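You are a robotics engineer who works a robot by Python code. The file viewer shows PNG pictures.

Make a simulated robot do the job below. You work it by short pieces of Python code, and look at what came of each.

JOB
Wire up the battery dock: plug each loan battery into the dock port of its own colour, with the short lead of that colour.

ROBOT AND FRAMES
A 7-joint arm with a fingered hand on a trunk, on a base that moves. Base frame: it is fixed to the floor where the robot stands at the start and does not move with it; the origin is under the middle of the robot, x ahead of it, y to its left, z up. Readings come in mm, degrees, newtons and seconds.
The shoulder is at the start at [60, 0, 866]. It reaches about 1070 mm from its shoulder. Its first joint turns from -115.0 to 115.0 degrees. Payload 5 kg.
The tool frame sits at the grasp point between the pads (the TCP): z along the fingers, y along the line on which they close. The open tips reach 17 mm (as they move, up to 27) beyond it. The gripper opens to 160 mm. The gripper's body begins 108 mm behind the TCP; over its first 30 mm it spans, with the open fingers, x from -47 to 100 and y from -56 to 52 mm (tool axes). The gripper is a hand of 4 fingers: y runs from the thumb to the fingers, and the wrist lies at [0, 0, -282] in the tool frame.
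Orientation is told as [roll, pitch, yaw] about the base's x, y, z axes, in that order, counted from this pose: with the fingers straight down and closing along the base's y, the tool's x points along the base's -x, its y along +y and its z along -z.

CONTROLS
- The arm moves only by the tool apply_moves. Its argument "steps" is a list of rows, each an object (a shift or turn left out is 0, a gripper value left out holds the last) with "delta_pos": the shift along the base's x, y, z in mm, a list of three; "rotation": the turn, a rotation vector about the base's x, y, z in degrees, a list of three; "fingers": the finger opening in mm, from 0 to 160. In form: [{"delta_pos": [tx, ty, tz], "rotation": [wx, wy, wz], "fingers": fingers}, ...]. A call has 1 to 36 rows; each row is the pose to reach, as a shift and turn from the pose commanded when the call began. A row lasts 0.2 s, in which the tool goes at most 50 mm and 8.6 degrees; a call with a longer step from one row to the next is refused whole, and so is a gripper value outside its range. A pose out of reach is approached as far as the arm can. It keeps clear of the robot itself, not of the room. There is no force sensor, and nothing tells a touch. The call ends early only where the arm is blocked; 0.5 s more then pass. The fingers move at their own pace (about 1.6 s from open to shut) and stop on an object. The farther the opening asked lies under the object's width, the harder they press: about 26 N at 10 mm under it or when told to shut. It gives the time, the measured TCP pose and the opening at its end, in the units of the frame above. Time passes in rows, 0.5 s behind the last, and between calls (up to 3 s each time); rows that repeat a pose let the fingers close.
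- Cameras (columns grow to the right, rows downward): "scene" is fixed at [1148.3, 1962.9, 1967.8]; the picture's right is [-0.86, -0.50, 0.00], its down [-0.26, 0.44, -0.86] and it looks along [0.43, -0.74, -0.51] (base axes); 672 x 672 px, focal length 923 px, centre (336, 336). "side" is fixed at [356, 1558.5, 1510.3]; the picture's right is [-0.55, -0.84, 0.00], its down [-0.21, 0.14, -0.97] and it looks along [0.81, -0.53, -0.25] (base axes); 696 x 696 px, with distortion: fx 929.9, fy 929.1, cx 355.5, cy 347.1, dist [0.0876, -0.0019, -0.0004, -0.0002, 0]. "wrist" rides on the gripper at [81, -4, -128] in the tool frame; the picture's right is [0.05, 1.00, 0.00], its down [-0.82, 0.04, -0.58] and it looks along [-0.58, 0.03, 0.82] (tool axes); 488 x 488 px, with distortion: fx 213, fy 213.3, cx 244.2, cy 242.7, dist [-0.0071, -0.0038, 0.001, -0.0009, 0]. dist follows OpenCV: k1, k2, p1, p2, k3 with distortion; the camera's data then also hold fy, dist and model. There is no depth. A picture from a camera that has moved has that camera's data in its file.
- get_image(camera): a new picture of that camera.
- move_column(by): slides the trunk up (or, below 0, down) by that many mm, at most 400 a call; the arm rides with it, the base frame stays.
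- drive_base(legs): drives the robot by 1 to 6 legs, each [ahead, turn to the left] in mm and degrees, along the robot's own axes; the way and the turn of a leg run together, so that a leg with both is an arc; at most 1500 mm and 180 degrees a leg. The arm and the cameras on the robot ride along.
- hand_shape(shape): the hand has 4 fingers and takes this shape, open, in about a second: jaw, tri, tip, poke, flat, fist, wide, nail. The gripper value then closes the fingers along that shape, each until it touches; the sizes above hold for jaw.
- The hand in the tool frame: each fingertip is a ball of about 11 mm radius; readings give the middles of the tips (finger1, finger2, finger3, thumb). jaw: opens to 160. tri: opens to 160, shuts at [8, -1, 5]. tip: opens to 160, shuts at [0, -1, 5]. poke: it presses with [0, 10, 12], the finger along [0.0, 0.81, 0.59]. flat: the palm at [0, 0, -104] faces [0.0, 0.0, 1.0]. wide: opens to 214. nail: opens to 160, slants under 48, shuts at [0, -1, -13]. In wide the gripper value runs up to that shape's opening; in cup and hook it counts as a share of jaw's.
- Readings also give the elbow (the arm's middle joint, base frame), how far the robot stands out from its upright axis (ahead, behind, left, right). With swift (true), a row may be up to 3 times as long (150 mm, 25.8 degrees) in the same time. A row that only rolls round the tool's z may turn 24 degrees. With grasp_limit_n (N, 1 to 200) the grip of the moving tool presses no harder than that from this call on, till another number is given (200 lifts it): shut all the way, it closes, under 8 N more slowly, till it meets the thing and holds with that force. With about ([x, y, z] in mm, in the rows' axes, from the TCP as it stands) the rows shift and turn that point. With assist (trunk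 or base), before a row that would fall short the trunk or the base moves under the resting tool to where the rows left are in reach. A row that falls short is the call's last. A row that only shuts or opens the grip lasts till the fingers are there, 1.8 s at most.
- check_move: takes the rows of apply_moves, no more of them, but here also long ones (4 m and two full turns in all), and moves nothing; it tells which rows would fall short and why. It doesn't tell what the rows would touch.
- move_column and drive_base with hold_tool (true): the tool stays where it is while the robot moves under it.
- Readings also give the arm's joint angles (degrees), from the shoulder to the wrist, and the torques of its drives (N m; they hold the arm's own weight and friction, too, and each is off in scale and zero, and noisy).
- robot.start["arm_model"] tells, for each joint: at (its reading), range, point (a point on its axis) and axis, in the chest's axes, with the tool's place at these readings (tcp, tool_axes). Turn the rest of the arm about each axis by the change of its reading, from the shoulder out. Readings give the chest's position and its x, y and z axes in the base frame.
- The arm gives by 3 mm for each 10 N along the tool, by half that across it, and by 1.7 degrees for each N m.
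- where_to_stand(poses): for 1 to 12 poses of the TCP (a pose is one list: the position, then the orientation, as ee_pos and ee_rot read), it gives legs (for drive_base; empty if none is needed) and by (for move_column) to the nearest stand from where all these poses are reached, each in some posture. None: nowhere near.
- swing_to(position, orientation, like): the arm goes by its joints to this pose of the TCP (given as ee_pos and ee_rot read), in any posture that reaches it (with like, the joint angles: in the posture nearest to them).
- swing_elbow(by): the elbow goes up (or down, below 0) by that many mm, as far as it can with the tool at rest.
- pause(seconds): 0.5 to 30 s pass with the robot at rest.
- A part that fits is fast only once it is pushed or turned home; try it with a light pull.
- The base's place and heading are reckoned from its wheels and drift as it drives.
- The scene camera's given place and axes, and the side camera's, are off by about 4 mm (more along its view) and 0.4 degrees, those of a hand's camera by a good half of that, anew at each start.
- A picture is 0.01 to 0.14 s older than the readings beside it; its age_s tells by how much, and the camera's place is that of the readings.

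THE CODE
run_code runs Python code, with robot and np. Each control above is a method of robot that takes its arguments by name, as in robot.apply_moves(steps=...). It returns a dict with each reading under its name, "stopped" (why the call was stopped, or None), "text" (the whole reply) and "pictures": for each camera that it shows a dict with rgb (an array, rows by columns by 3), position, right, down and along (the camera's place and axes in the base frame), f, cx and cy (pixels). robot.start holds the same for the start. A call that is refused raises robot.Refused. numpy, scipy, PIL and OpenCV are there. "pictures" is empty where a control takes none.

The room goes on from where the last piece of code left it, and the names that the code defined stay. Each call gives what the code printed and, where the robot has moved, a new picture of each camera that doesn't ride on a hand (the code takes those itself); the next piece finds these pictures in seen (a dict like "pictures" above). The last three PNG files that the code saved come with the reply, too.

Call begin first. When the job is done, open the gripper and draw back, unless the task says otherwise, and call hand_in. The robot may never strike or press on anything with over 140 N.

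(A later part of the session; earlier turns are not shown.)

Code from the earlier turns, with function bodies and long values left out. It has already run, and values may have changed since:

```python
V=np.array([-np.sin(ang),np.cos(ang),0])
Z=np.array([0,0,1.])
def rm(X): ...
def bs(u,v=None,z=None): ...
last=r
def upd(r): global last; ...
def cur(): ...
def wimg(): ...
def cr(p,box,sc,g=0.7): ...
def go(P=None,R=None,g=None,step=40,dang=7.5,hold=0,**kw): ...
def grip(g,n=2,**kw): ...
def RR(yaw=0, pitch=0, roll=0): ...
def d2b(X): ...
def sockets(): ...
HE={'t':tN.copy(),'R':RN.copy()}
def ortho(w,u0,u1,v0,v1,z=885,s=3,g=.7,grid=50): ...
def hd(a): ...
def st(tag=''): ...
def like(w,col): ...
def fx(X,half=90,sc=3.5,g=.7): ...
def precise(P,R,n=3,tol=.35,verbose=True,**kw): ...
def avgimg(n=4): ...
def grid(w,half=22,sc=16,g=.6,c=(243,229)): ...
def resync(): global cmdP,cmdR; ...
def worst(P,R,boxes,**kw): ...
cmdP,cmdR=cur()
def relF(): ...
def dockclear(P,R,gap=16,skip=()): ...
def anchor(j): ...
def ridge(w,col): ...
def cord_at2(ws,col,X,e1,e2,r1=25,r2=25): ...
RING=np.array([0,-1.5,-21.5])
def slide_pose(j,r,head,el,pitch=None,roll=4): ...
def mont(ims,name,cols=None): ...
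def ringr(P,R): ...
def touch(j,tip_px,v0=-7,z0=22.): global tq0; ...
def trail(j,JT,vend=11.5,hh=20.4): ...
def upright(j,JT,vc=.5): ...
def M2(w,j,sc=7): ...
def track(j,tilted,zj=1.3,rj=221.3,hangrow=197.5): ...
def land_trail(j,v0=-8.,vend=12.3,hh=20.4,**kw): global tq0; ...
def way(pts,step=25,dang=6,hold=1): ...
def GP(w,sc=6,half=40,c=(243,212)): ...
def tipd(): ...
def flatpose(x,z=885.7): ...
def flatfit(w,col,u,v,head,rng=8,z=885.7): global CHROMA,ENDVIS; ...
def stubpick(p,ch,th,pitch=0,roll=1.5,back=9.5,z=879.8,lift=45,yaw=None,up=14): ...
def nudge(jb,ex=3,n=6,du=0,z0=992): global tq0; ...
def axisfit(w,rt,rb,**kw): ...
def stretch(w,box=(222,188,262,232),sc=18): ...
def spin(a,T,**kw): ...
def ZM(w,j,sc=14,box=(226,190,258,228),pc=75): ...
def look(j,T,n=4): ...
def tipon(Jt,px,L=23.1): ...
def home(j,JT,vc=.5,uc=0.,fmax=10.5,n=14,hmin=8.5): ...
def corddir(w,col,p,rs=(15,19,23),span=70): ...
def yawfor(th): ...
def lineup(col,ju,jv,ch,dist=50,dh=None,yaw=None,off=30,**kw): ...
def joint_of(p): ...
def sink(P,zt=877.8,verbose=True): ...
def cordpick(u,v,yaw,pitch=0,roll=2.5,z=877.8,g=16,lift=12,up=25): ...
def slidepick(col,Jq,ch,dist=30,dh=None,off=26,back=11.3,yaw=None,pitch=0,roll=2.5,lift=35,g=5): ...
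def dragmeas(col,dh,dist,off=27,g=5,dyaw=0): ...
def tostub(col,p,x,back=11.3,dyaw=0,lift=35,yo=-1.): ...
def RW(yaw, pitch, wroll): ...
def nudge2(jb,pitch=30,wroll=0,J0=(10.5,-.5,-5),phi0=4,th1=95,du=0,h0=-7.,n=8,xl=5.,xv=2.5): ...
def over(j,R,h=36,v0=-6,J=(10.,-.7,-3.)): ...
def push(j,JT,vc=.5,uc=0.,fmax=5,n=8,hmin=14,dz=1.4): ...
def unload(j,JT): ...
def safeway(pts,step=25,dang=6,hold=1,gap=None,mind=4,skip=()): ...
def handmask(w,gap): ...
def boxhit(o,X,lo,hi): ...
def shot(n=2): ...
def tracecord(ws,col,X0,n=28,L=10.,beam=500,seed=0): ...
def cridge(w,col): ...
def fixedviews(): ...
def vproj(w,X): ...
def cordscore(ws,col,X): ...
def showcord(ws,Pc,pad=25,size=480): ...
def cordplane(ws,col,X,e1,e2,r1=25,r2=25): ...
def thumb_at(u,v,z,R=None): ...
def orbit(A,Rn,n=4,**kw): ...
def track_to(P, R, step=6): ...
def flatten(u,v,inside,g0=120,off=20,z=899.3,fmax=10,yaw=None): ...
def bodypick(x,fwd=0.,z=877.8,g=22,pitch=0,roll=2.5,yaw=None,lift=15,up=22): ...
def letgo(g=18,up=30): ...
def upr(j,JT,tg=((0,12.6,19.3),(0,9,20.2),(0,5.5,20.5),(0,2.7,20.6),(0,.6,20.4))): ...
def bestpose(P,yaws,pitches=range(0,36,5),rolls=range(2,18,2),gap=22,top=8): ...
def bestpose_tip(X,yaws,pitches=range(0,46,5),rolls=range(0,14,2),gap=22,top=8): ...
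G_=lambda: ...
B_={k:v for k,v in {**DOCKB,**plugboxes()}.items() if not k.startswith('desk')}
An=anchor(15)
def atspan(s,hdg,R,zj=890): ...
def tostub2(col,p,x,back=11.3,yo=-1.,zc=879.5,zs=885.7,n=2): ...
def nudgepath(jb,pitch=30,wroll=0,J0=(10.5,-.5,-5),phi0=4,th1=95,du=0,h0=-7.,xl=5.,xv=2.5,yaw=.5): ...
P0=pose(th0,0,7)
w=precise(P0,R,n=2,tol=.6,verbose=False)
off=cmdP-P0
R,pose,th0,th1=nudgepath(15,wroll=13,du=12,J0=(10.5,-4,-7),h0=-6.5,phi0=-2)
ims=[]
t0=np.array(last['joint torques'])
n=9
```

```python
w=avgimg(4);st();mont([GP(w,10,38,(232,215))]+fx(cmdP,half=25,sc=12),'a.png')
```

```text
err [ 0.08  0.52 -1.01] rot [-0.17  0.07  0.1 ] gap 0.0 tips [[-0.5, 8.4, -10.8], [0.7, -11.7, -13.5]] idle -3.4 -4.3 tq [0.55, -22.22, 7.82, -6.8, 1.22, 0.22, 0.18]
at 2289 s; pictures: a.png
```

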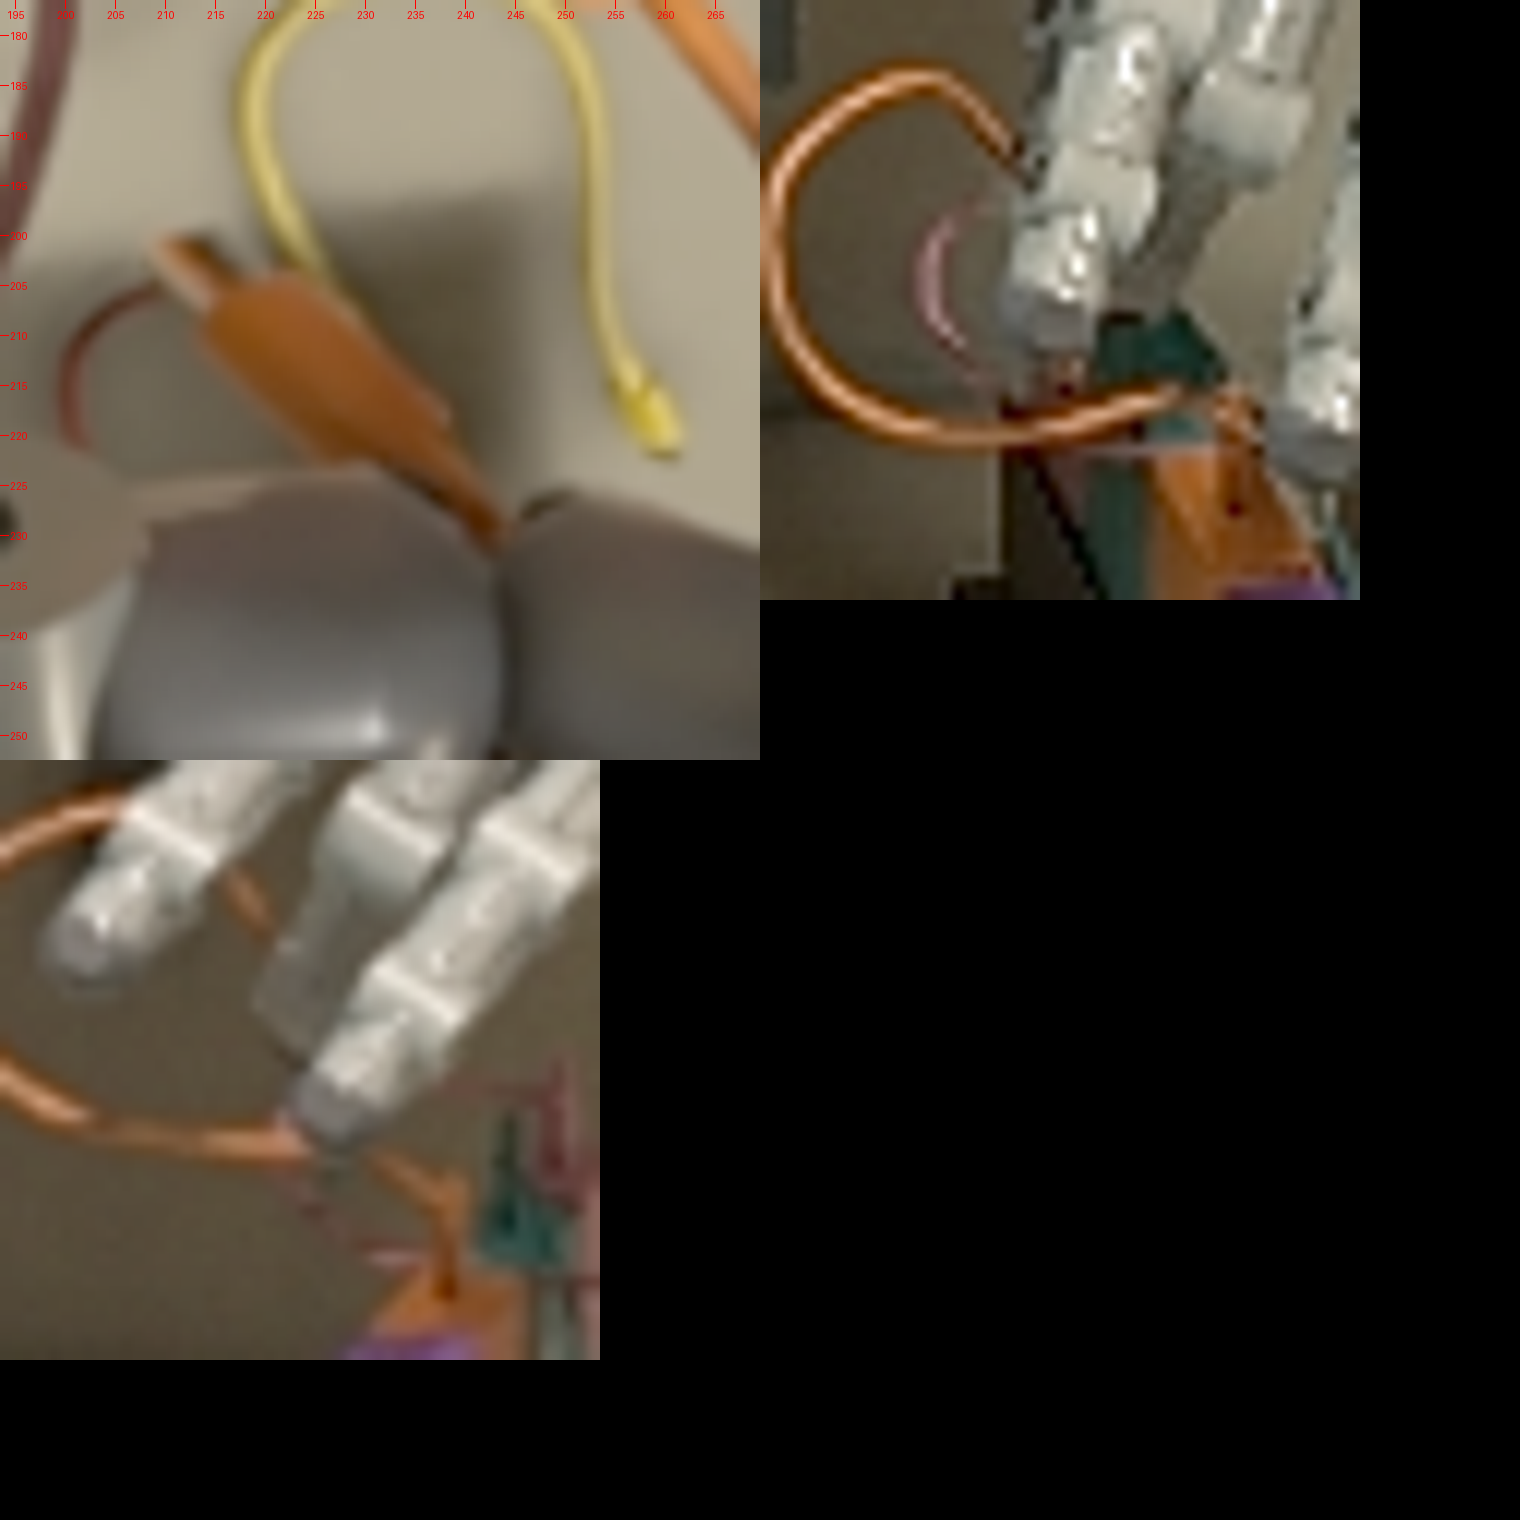

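```python
def atspanC(s,hdg,R,zj=890,C=(0,-1.5,-4.)):
    d=np.sqrt(s*s-(An[2]-zj)**2);J=An+hd(hdg)*d;J[2]=zj;return J-R@np.array(C)
safeway([(bs(1370,1745,1050),RW(0,25,8)),(bs(1260,1752,1045),RR(-20,22,8)),(bs(1190,1775,1035),RR(-70,16,6)),(bs(1160,1805,1010),RR(-112,10,4))],step=12,dang=5,hold=1)
ims=[GP(wimg(),5,45)];Rn=RR(-117,12,4)
safeway([(atspanC(262,153,Rn,930),Rn)],step=8,hold=2);t0=np.array(last['joint torques']);ims.append(GP(wimg(),5,45))
for s_ in (266,269,271):
    go(atspanC(s_,153,Rn,930),step=2,hold=2);dt=np.array(last['joint torques'])-t0;F=np.hypot(dt[4],dt[5])/.28;print(s_,dt,round(F,1),tipd())
    if F>1.2:break
upd(robot.pause(seconds=15));ims.append(GP(wimg(),5,45));mont(ims,'a.png');mont(fx(bs(1270,1770,940),half=50,sc=6),'b.png')
```

```text
min dock ('plug16', 43.0, [0, -33, -13]) [1373.03 1743.95 1038.86] furn ('shelf1', 30.6, [-30, 43, -85]) [1215.45 1766.64 1038.64]
min dock ('bats', 29.6, [0, -61, -47]) [1148.47 1819.63  949.05] furn ('shelf1', 34.0, [-20, 26, -125]) [1158.56 1806.83 1002.38]
266 [-0.18  0.48 -0.1  -0.46  0.02  0.07 -0.04] 0.3 20.1
269 [-0.59  0.68  0.31 -0.46  0.19  0.03 -0.03] 0.7 19.4
271 [-1.06  0.19  0.51 -0.24  0.24 -0.04  0.04] 0.9 19.4
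at 2318 s; pictures: scene, side, a.png, b.png
```

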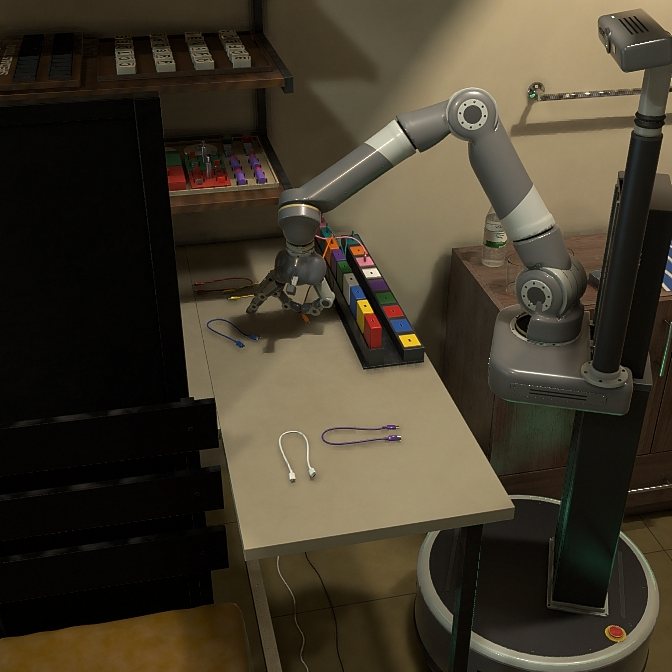

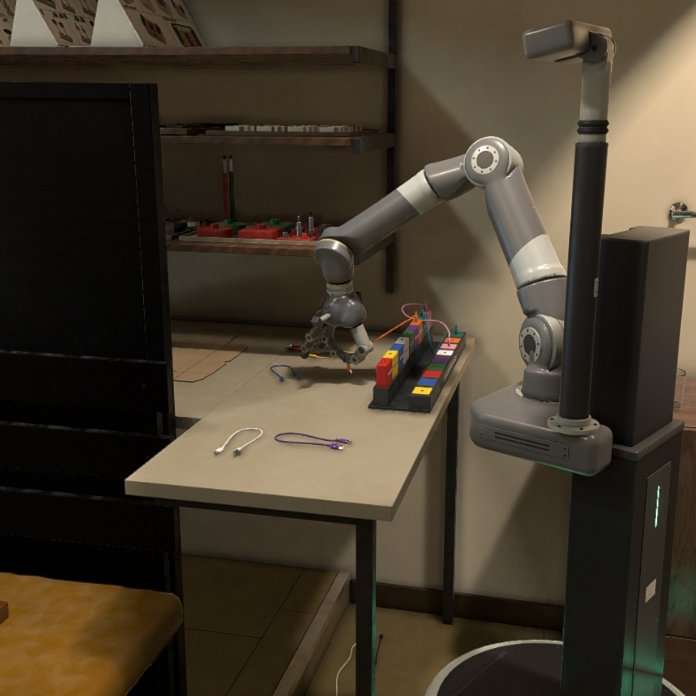

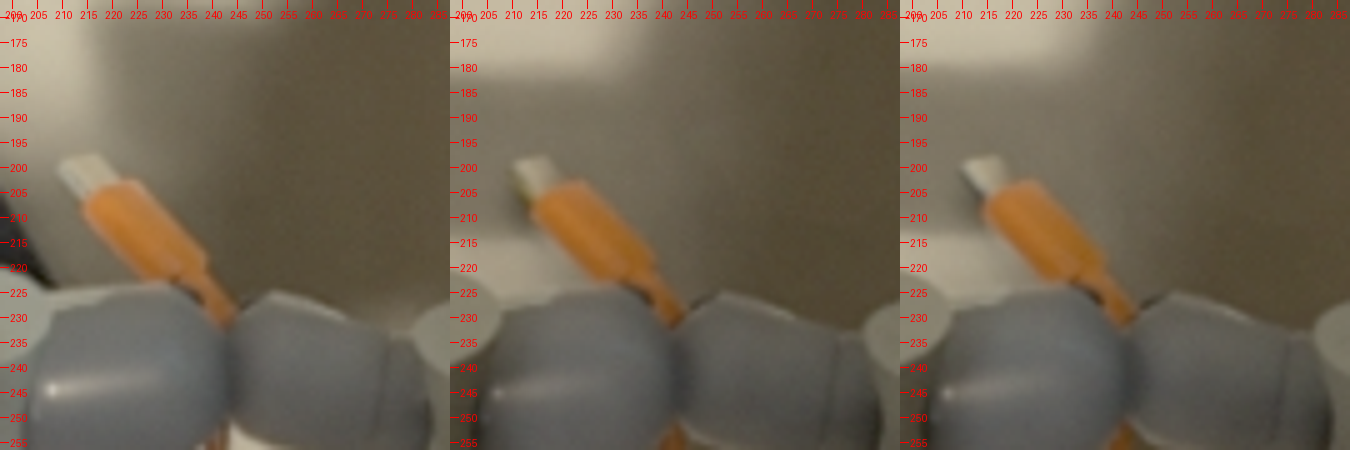

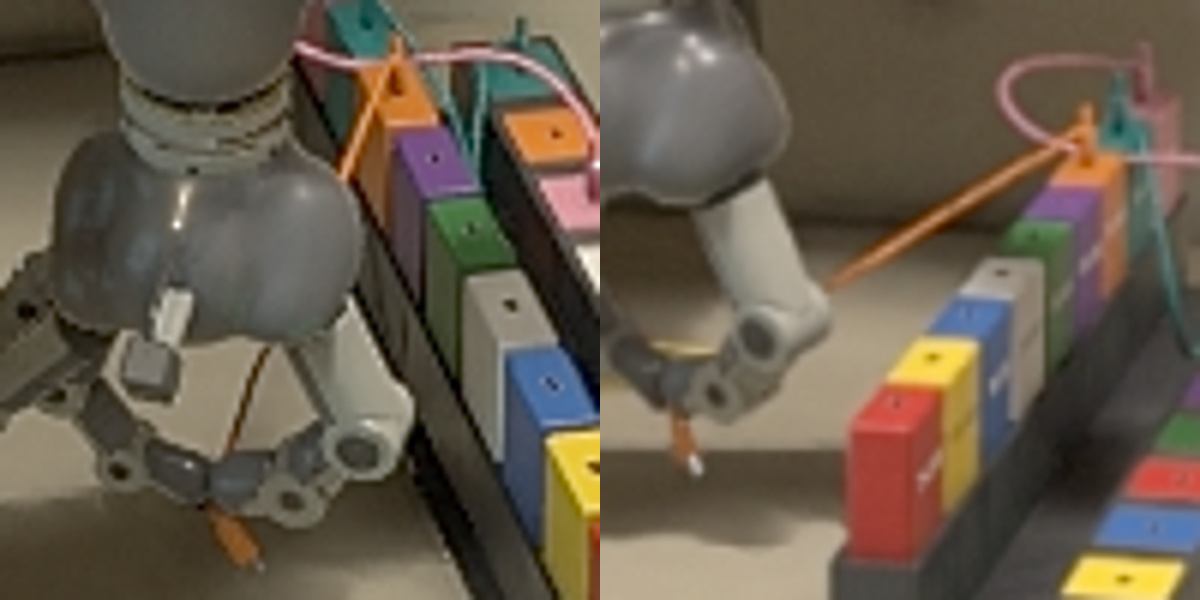

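```python
Rn=RR(-113,11,4.5)
safeway([(atspanC(262,148,Rn,918),Rn),(atspanC(252,149.5,Rn,903),Rn),(atspanC(236,152,Rn,893),Rn)],step=4,hold=1);ims=[GP(wimg(),5,45)]
safeway([(atspanC(222,152.5,Rn,886.5),Rn)],step=3,hold=2);ims.append(GP(wimg(),5,45));print(rm(cur()[0]))
grip(5,3,grasp_limit_n=200);ims.append(GP(wimg(),5,45));grip(14,4);ims.append(GP(wimg(),5,45));mont(ims,'a.png')
```

```text
min dock ('holder', 13.9, [0, -61, -47]) [1182.46 1809.85  889.2 ] furn ('shelf1', 38.7, [0, 0, -235]) [1182.46 1809.85  889.2 ]
min dock ('holder', 2.2, [0, -61, -47]) [1198.66 1799.33  882.7 ] furn ('shelf1', 26.8, [0, 0, -235]) [1198.66 1799.33  882.7 ]
Traceback (most recent call last):
  File "code327", line 3, in <module>
    safeway([(atspanC(222,152.5,Rn,886.5),Rn)],step=3,hold=2);ims.append(GP(wimg(),5,45));print(rm(cur()[0]))
    ~~~~~~~^^^^^^^^^^^^^^^^^^^^^^^^^^^^^^^^^^^^^^^^^^^^^^^^^^
  File "code237", line 8, in safeway
    if ds[i][1]<mind or df[k][1]<8: raise RuntimeError('not clear')
                                    ^^^^^^^^^^^^^^^^^^^^^^^^^^^^^^^
RuntimeError: not clear
at 2325 s; pictures: scene, side
```

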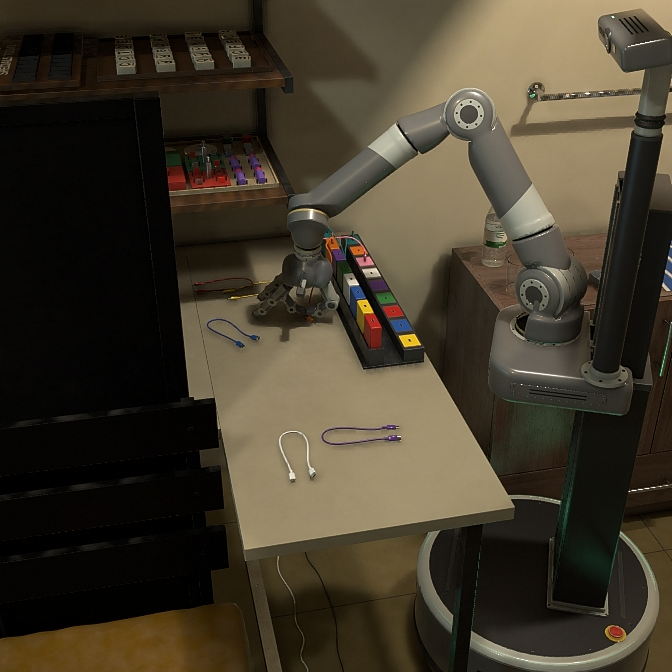

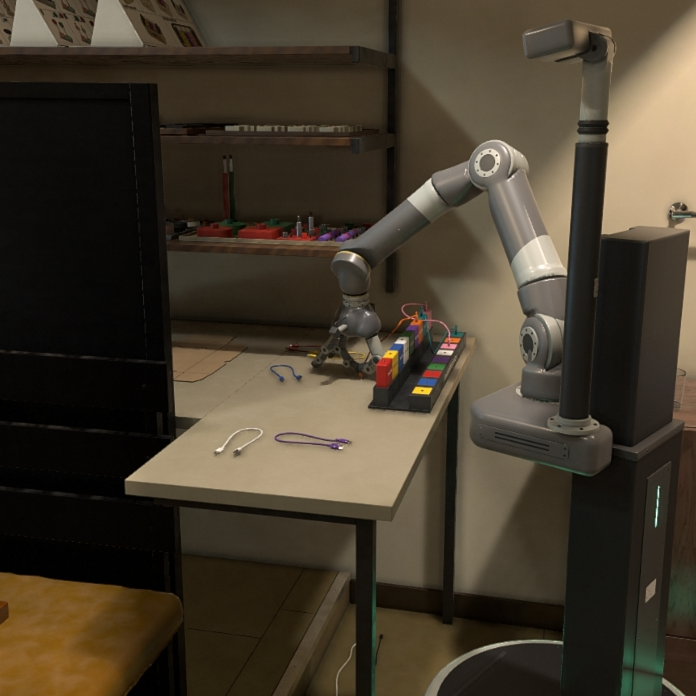

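```python
safeway([(atspanC(224,150.5,Rn,886.5),Rn)],step=3,hold=2);ims.append(GP(wimg(),5,45));print(rm(cur()[0]))
grip(5,3,grasp_limit_n=200);ims.append(GP(wimg(),5,45));grip(14,4);ims.append(GP(wimg(),5,45));mont(ims,'a.png')
```

```text
min dock ('holder', 9.2, [0, -61, -47]) [1199.87 1806.38  882.7 ] furn ('shelf1', 24.3, [0, 0, -235]) [1199.87 1806.38  882.7 ]
[1201.   1807.47  884.6 ]
at 2330 s; pictures: scene, side, a.png
```

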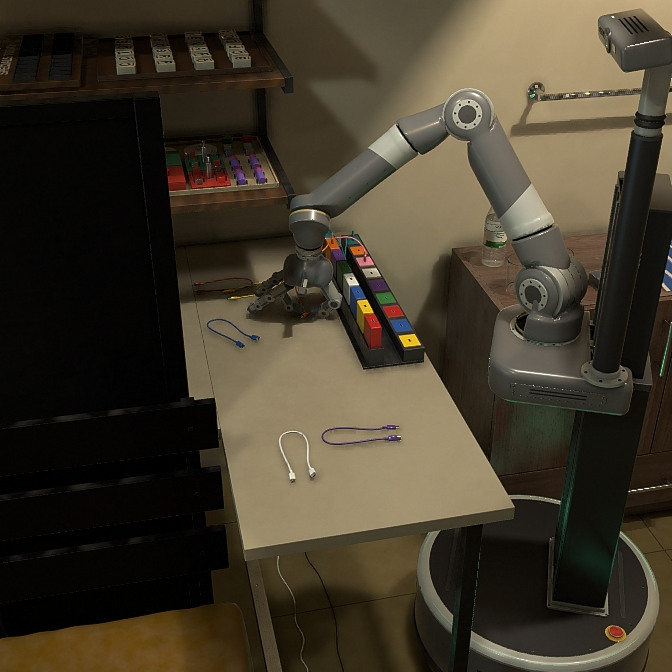

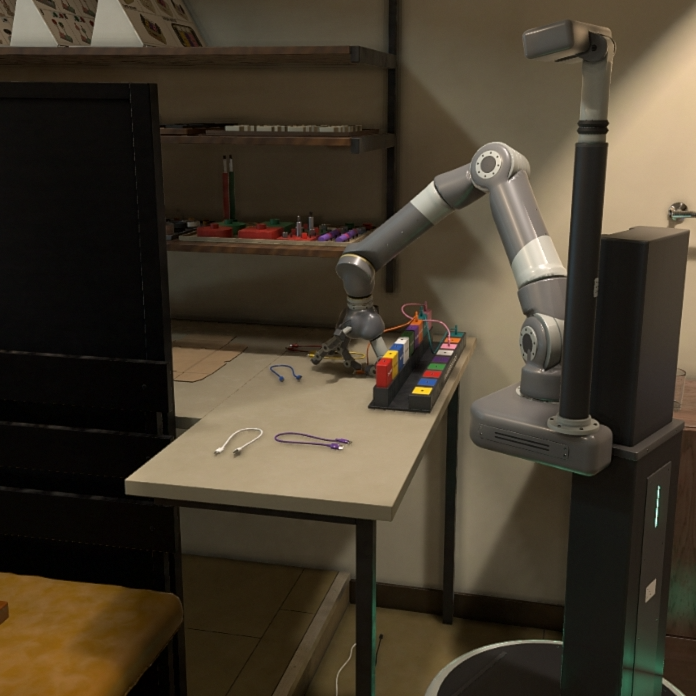

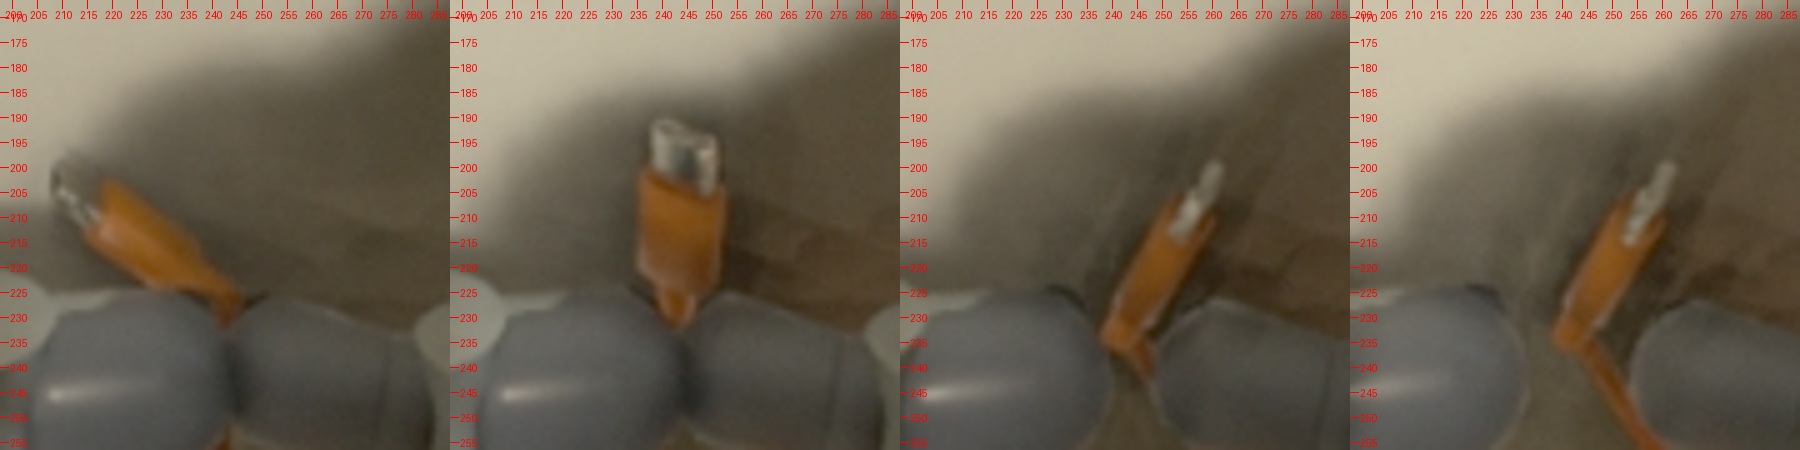

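```python
grip(26,3);go(cmdP+Z*12+hd(-23)*6,step=4,hold=2);w=avgimg(4);a=GP(w,8,44,(243,225));o=ortho(w,1165,1235,1780,1850,z=886.5,s=10,grid=10);mont([a,o],'a.png');mont(fx(bs(1220,1810,900),half=30,sc=10),'b.png')
```

```text
at 2332 s; pictures: scene, side, a.png, b.png
```

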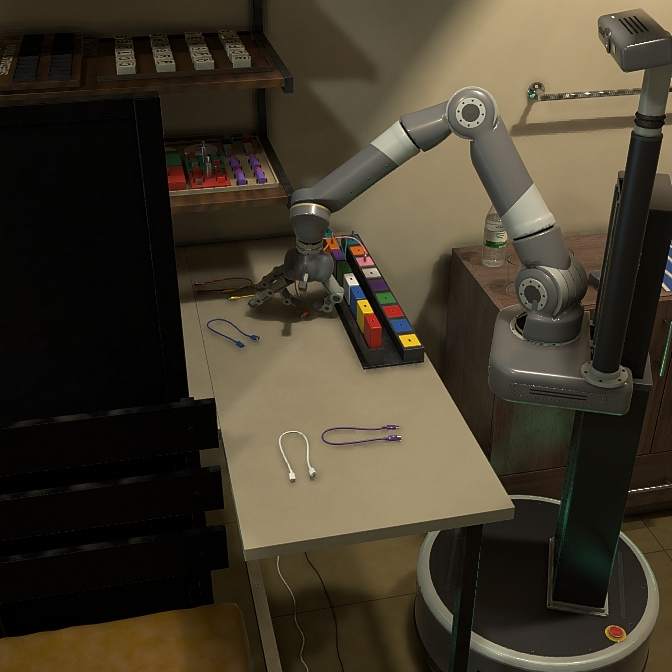

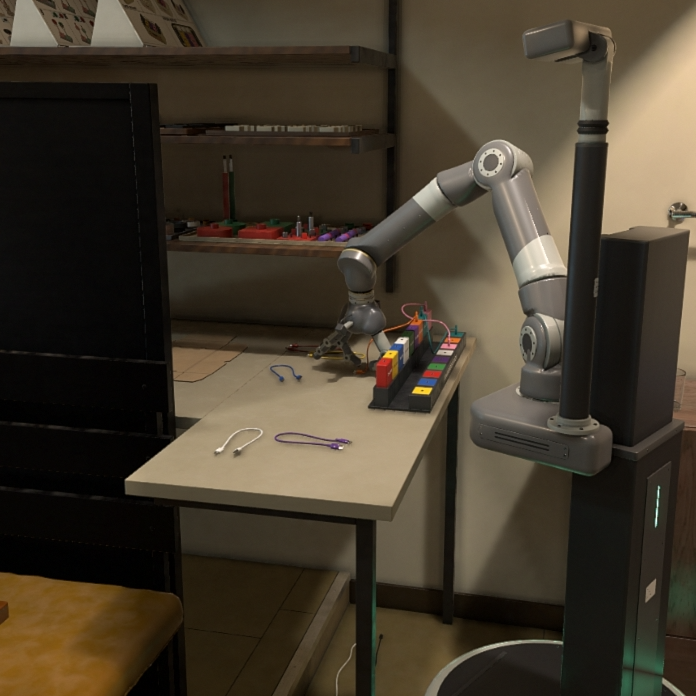

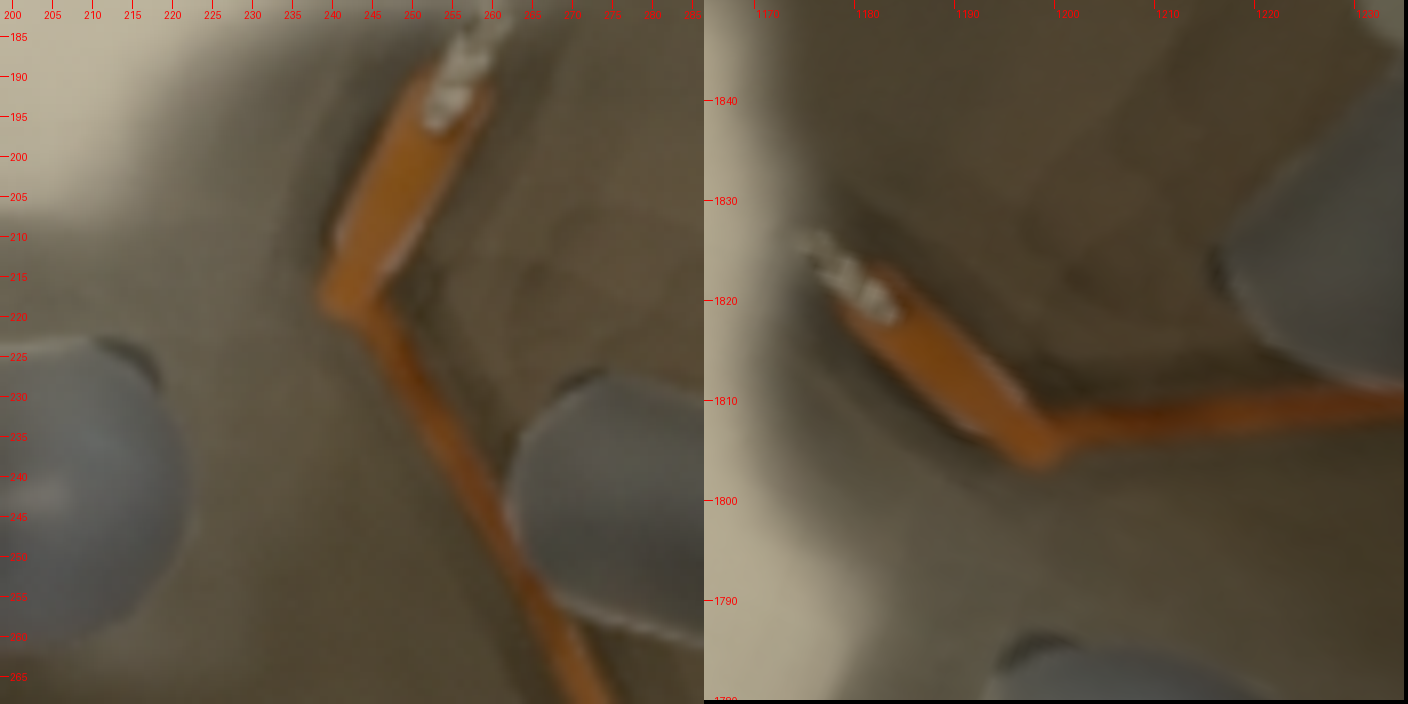

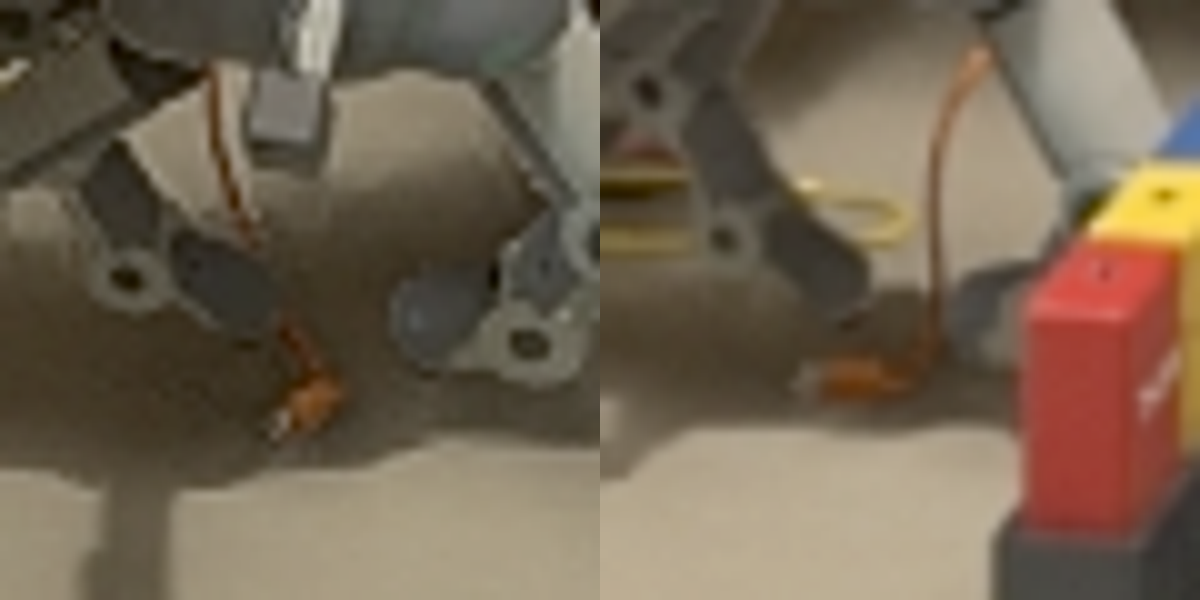

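```python
Rn=RR(-128,10,4.5);grip(18,2);P=bs(1184,1817.5,889.5)
safeway([(P+Z*8,Rn),(P,Rn)],step=4,hold=1);ims=[GP(wimg(),5,45,(243,225))]
safeway([(P+hd(232)*19,Rn)],step=3,hold=1);ims.append(GP(wimg(),5,45,(243,225)))
go(cmdP-hd(232)*7+Z*2,step=3);Rn=RR(-113,11,4.5);safeway([(bs(1200,1808,898),Rn)],step=4,hold=2);w=avgimg(3);ims.append(GP(w,5,45,(243,225)));mont(ims+[ortho(w,1165,1235,1775,1845,z=885.7,s=7,grid=10)],'a.png')
```

```text
min dock ('bats', 12.9, [0, -62, -47]) [1202.34 1805.96  895.1 ] furn ('shelf1', 17.9, [0, 0, -235]) [1202.34 1805.96  895.1 ]
min dock ('holder', 15.7, [0, -62, -47]) [1172.3  1802.53  889.5 ] furn ('shelf1', 33.3, [0, 0, -235]) [1182.33 1815.36  889.5 ]
min dock ('bats', 13.7, [0, -62, -47]) [1200. 1808.  898.] furn ('shelf1', 20.1, [0, 0, -235]) [1200. 1808.  898.]
at 2340 s; pictures: scene, side, a.png
```

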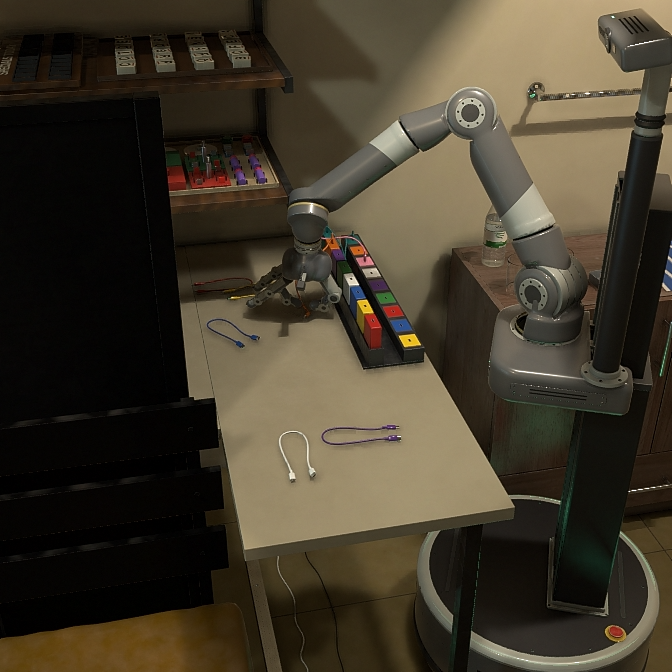

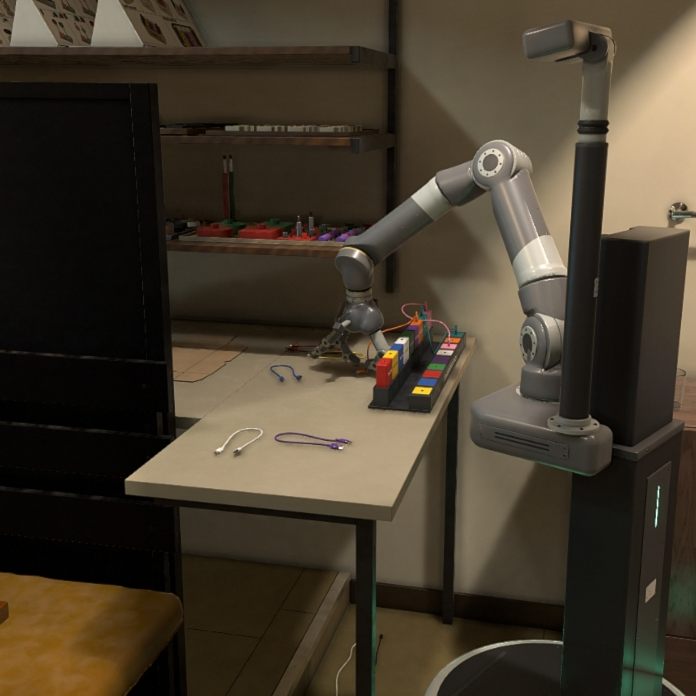

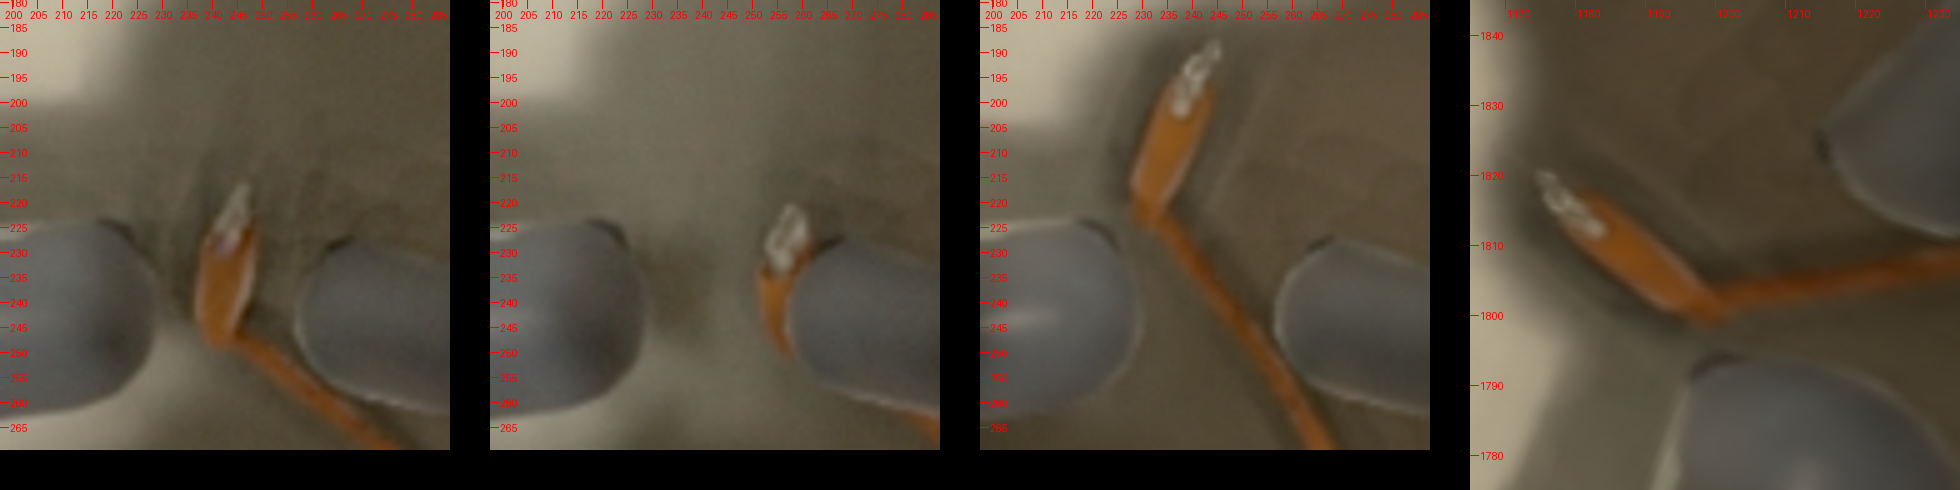

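```python
Rn=RR(-126,10,4.5);P=bs(1186,1809,888.)
safeway([(P+Z*9,Rn),(P,Rn)],step=4,hold=1);ims=[GP(wimg(),4,45,(243,225))]
for k in range(3):
    safeway([(P+hd(54)*(12+k*5),Rn)],step=3,hold=1);ims.append(GP(wimg(),4,45,(243,225)))
go(cmdP-hd(54)*7+Z*2,step=3);Rn=RR(-120,11,4.5);safeway([(bs(1200,1812,900),Rn)],step=4,hold=2);w=avgimg(3);ims.append(GP(w,4,45,(243,225)));mont(ims,'a.png');mont([ortho(w,1165,1235,1780,1850,z=885.7,s=9,grid=10)],'o.png')
```

```text
min dock ('bats', 15.8, [0, -62, -47]) [1196.5  1808.25  897.75] furn ('shelf1', 22.3, [0, 0, -235]) [1196.5  1808.25  897.75]
min dock ('holder', 22.4, [0, -62, -47]) [1187.76 1811.43  888.  ] furn ('shelf1', 23.5, [0, 0, -235]) [1193.05 1818.71  888.  ]
min dock ('holder', 31.6, [0, -62, -47]) [1194.52 1820.73  888.  ] furn ('shelf1', 20.7, [0, 0, -235]) [1195.99 1822.75  888.  ]
min dock ('holder', 35.6, [0, -62, -47]) [1197.46 1824.78  888.  ] furn ('shelf1', 17.9, [0, 0, -235]) [1198.93 1826.8   888.  ]
min dock ('bats', 22.2, [0, -62, -47]) [1200. 1812.  900.] furn ('shelf1', 18.6, [0, 0, -235]) [1200. 1812.  900.]
at 2347 s; pictures: scene, side, a.png, o.png
```

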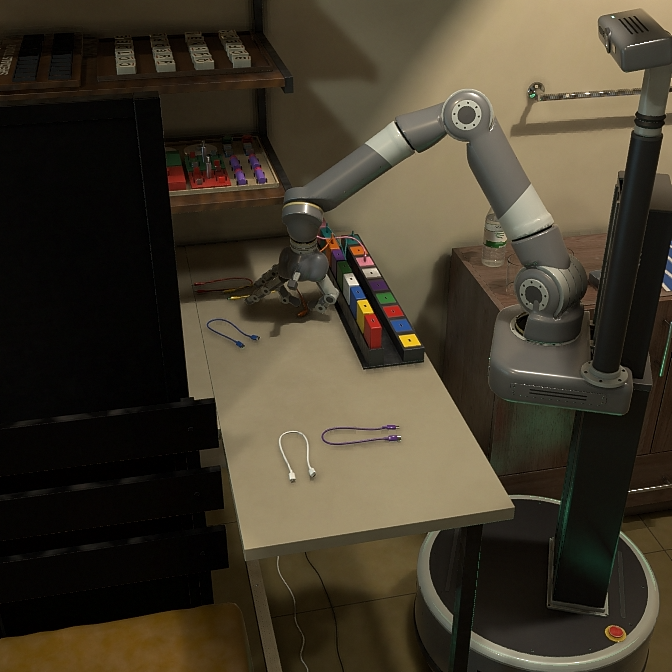

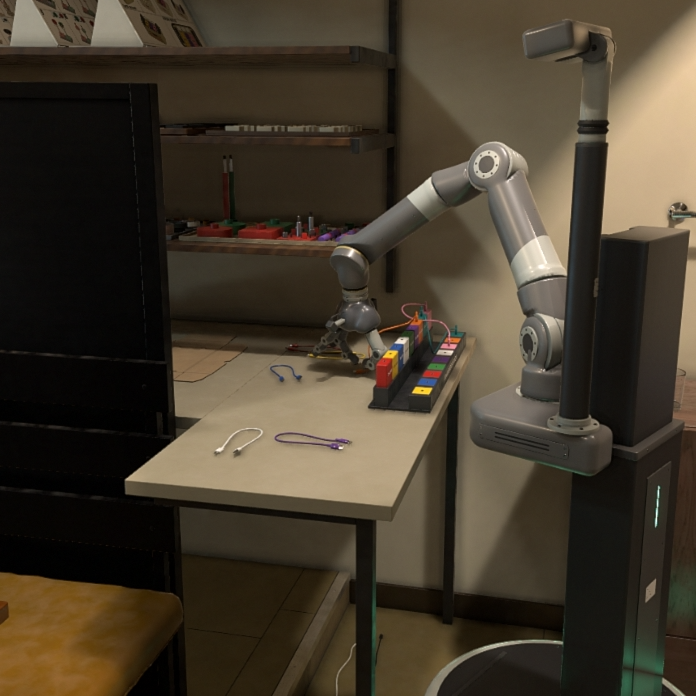

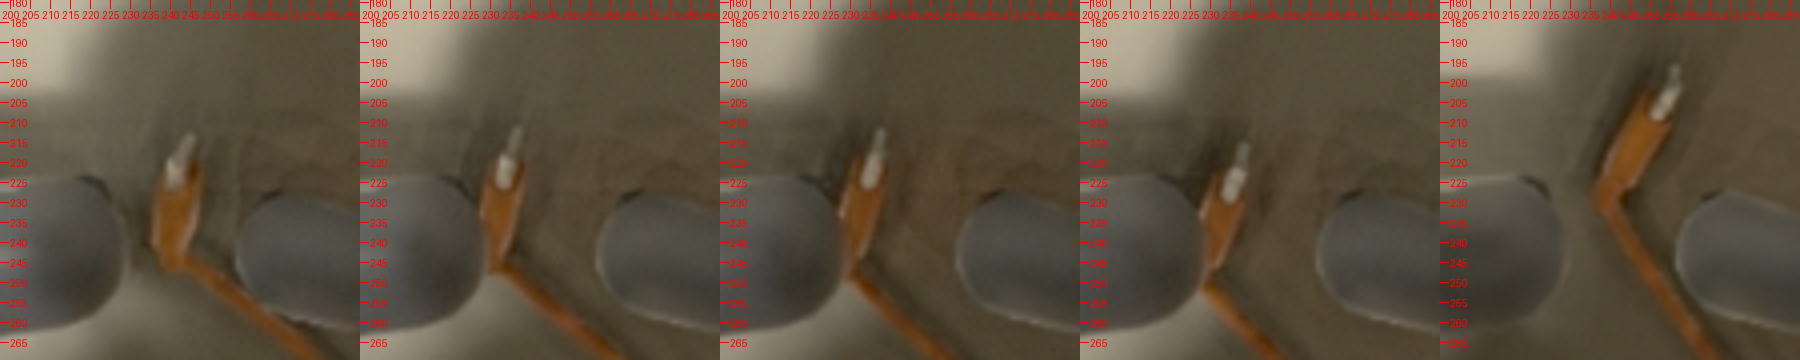

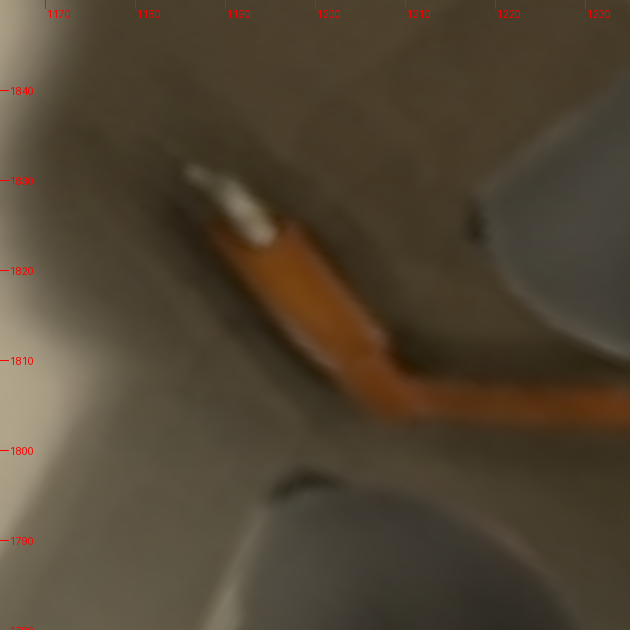

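```python
import time, inspect
w=shot(2)
print(rm(cur()[0]),last['joint angles'])
mont([cr(w,(0,0,488,488),2,.7)]+fx(bs(1250,1760,920),half=110,sc=4.4),'a.png')
```

```text
[1200.04 1814.37  900.2 ] [31.5, 31.1, 37.5, 103.1, -54.9, 63.5, 11.7]
at 2347 s; pictures: a.png
```

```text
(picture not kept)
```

```python
print(RING,HE['t']);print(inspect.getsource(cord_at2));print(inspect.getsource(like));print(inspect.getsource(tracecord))
resync()
go(cmdP+Z*22,step=6,hold=1)
P1=cmdP.copy()
go(P1+hd(60)*26,step=10,hold=2);wa=shot(3)
go(P1-hd(60)*2+hd(150)*10+Z*10,RR(-112,11,4.5),step=10,hold=2)
print(dockclear(cmdP-hd(60)*22,cmdR,18))
go(cmdP-hd(60)*14,step=10,hold=2);wb=shot(3)
mont([grid(x['rgb'],half=70,sc=7,c=(243,215)) for x in (wa,wb)],'a.png')
```

```text
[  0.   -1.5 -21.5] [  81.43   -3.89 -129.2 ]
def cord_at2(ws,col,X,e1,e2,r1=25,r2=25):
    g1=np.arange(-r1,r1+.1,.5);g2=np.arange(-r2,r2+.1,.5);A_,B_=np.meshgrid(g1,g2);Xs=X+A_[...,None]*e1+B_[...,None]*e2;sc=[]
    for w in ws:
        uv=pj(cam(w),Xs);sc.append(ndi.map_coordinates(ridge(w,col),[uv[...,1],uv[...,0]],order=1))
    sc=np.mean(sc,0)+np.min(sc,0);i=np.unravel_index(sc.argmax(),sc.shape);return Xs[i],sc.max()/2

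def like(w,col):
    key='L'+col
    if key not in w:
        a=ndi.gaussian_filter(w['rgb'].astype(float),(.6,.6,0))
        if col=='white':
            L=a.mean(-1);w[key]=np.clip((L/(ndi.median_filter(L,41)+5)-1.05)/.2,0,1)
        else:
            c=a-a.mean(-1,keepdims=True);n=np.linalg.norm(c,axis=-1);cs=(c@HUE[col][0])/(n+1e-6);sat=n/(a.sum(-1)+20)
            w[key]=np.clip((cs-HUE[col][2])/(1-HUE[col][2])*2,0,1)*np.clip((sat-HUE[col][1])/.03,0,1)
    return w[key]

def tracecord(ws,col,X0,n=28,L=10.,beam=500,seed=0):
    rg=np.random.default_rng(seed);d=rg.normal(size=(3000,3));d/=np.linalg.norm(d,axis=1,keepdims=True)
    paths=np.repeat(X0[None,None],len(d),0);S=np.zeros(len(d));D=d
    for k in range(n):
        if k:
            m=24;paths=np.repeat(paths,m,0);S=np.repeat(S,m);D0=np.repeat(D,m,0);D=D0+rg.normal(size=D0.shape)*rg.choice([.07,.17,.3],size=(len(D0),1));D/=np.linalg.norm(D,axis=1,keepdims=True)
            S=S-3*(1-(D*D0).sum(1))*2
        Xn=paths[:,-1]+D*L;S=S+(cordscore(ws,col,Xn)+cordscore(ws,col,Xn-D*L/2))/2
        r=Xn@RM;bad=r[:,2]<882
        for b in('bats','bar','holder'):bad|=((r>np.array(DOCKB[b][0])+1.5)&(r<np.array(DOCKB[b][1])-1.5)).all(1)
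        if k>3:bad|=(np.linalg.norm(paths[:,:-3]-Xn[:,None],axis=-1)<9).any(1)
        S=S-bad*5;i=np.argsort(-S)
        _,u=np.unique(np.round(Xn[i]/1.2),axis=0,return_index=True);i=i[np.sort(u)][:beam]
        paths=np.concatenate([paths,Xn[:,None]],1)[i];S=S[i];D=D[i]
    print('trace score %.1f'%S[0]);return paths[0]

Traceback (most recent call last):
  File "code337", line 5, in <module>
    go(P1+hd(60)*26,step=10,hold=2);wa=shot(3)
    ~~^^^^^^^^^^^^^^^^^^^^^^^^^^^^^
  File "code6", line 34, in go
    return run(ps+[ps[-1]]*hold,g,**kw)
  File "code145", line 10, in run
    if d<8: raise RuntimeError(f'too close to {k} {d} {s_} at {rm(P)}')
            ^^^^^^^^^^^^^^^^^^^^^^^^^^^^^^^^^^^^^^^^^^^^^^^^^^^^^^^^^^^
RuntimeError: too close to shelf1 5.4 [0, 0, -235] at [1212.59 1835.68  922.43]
at 2349 s; pictures: scene, side
```

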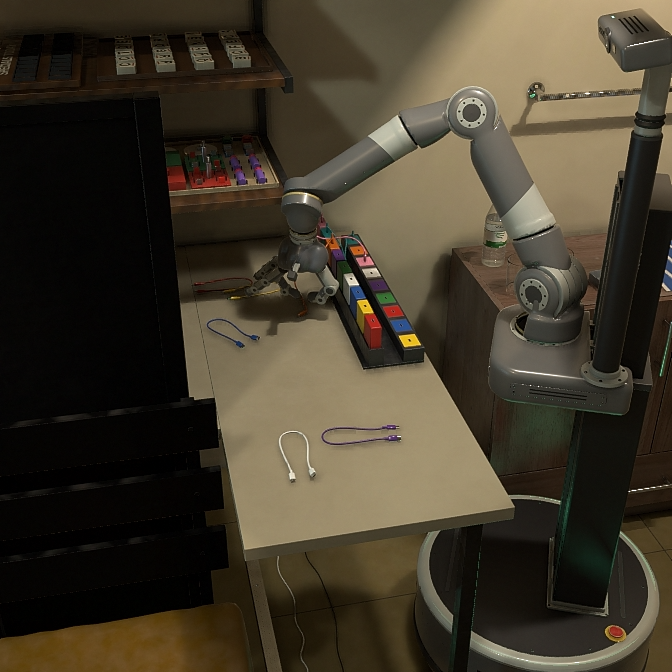

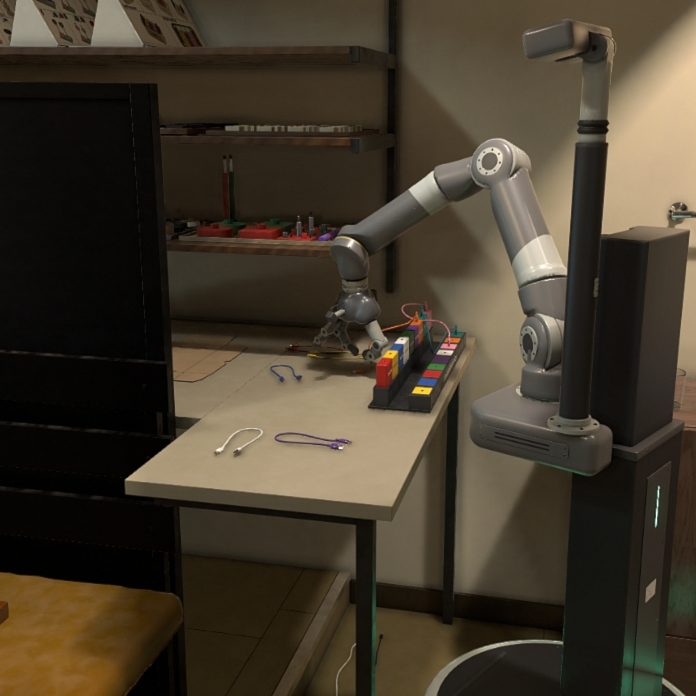

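```python
print(rm(cmdP))
wa=shot(3)
R=RR(-105,18,4.5);P=bs(1180,1835,935)
print(dockclear(P,R,18))
go(P,R,step=10,hold=2);wb=shot(3)
mont([grid(x['rgb'],half=70,sc=7,c=(243,215)) for x in (wa,wb)],'a.png')
```

```text
[1199.59 1813.17  922.43]
(('bats', 37.9, [0, -62, -47]), ('desk', 35.4, [30, 100, 4]), ('shelf1', 57.5, [-52, 0, -137]))
at 2350 s; pictures: scene, side, a.png
```

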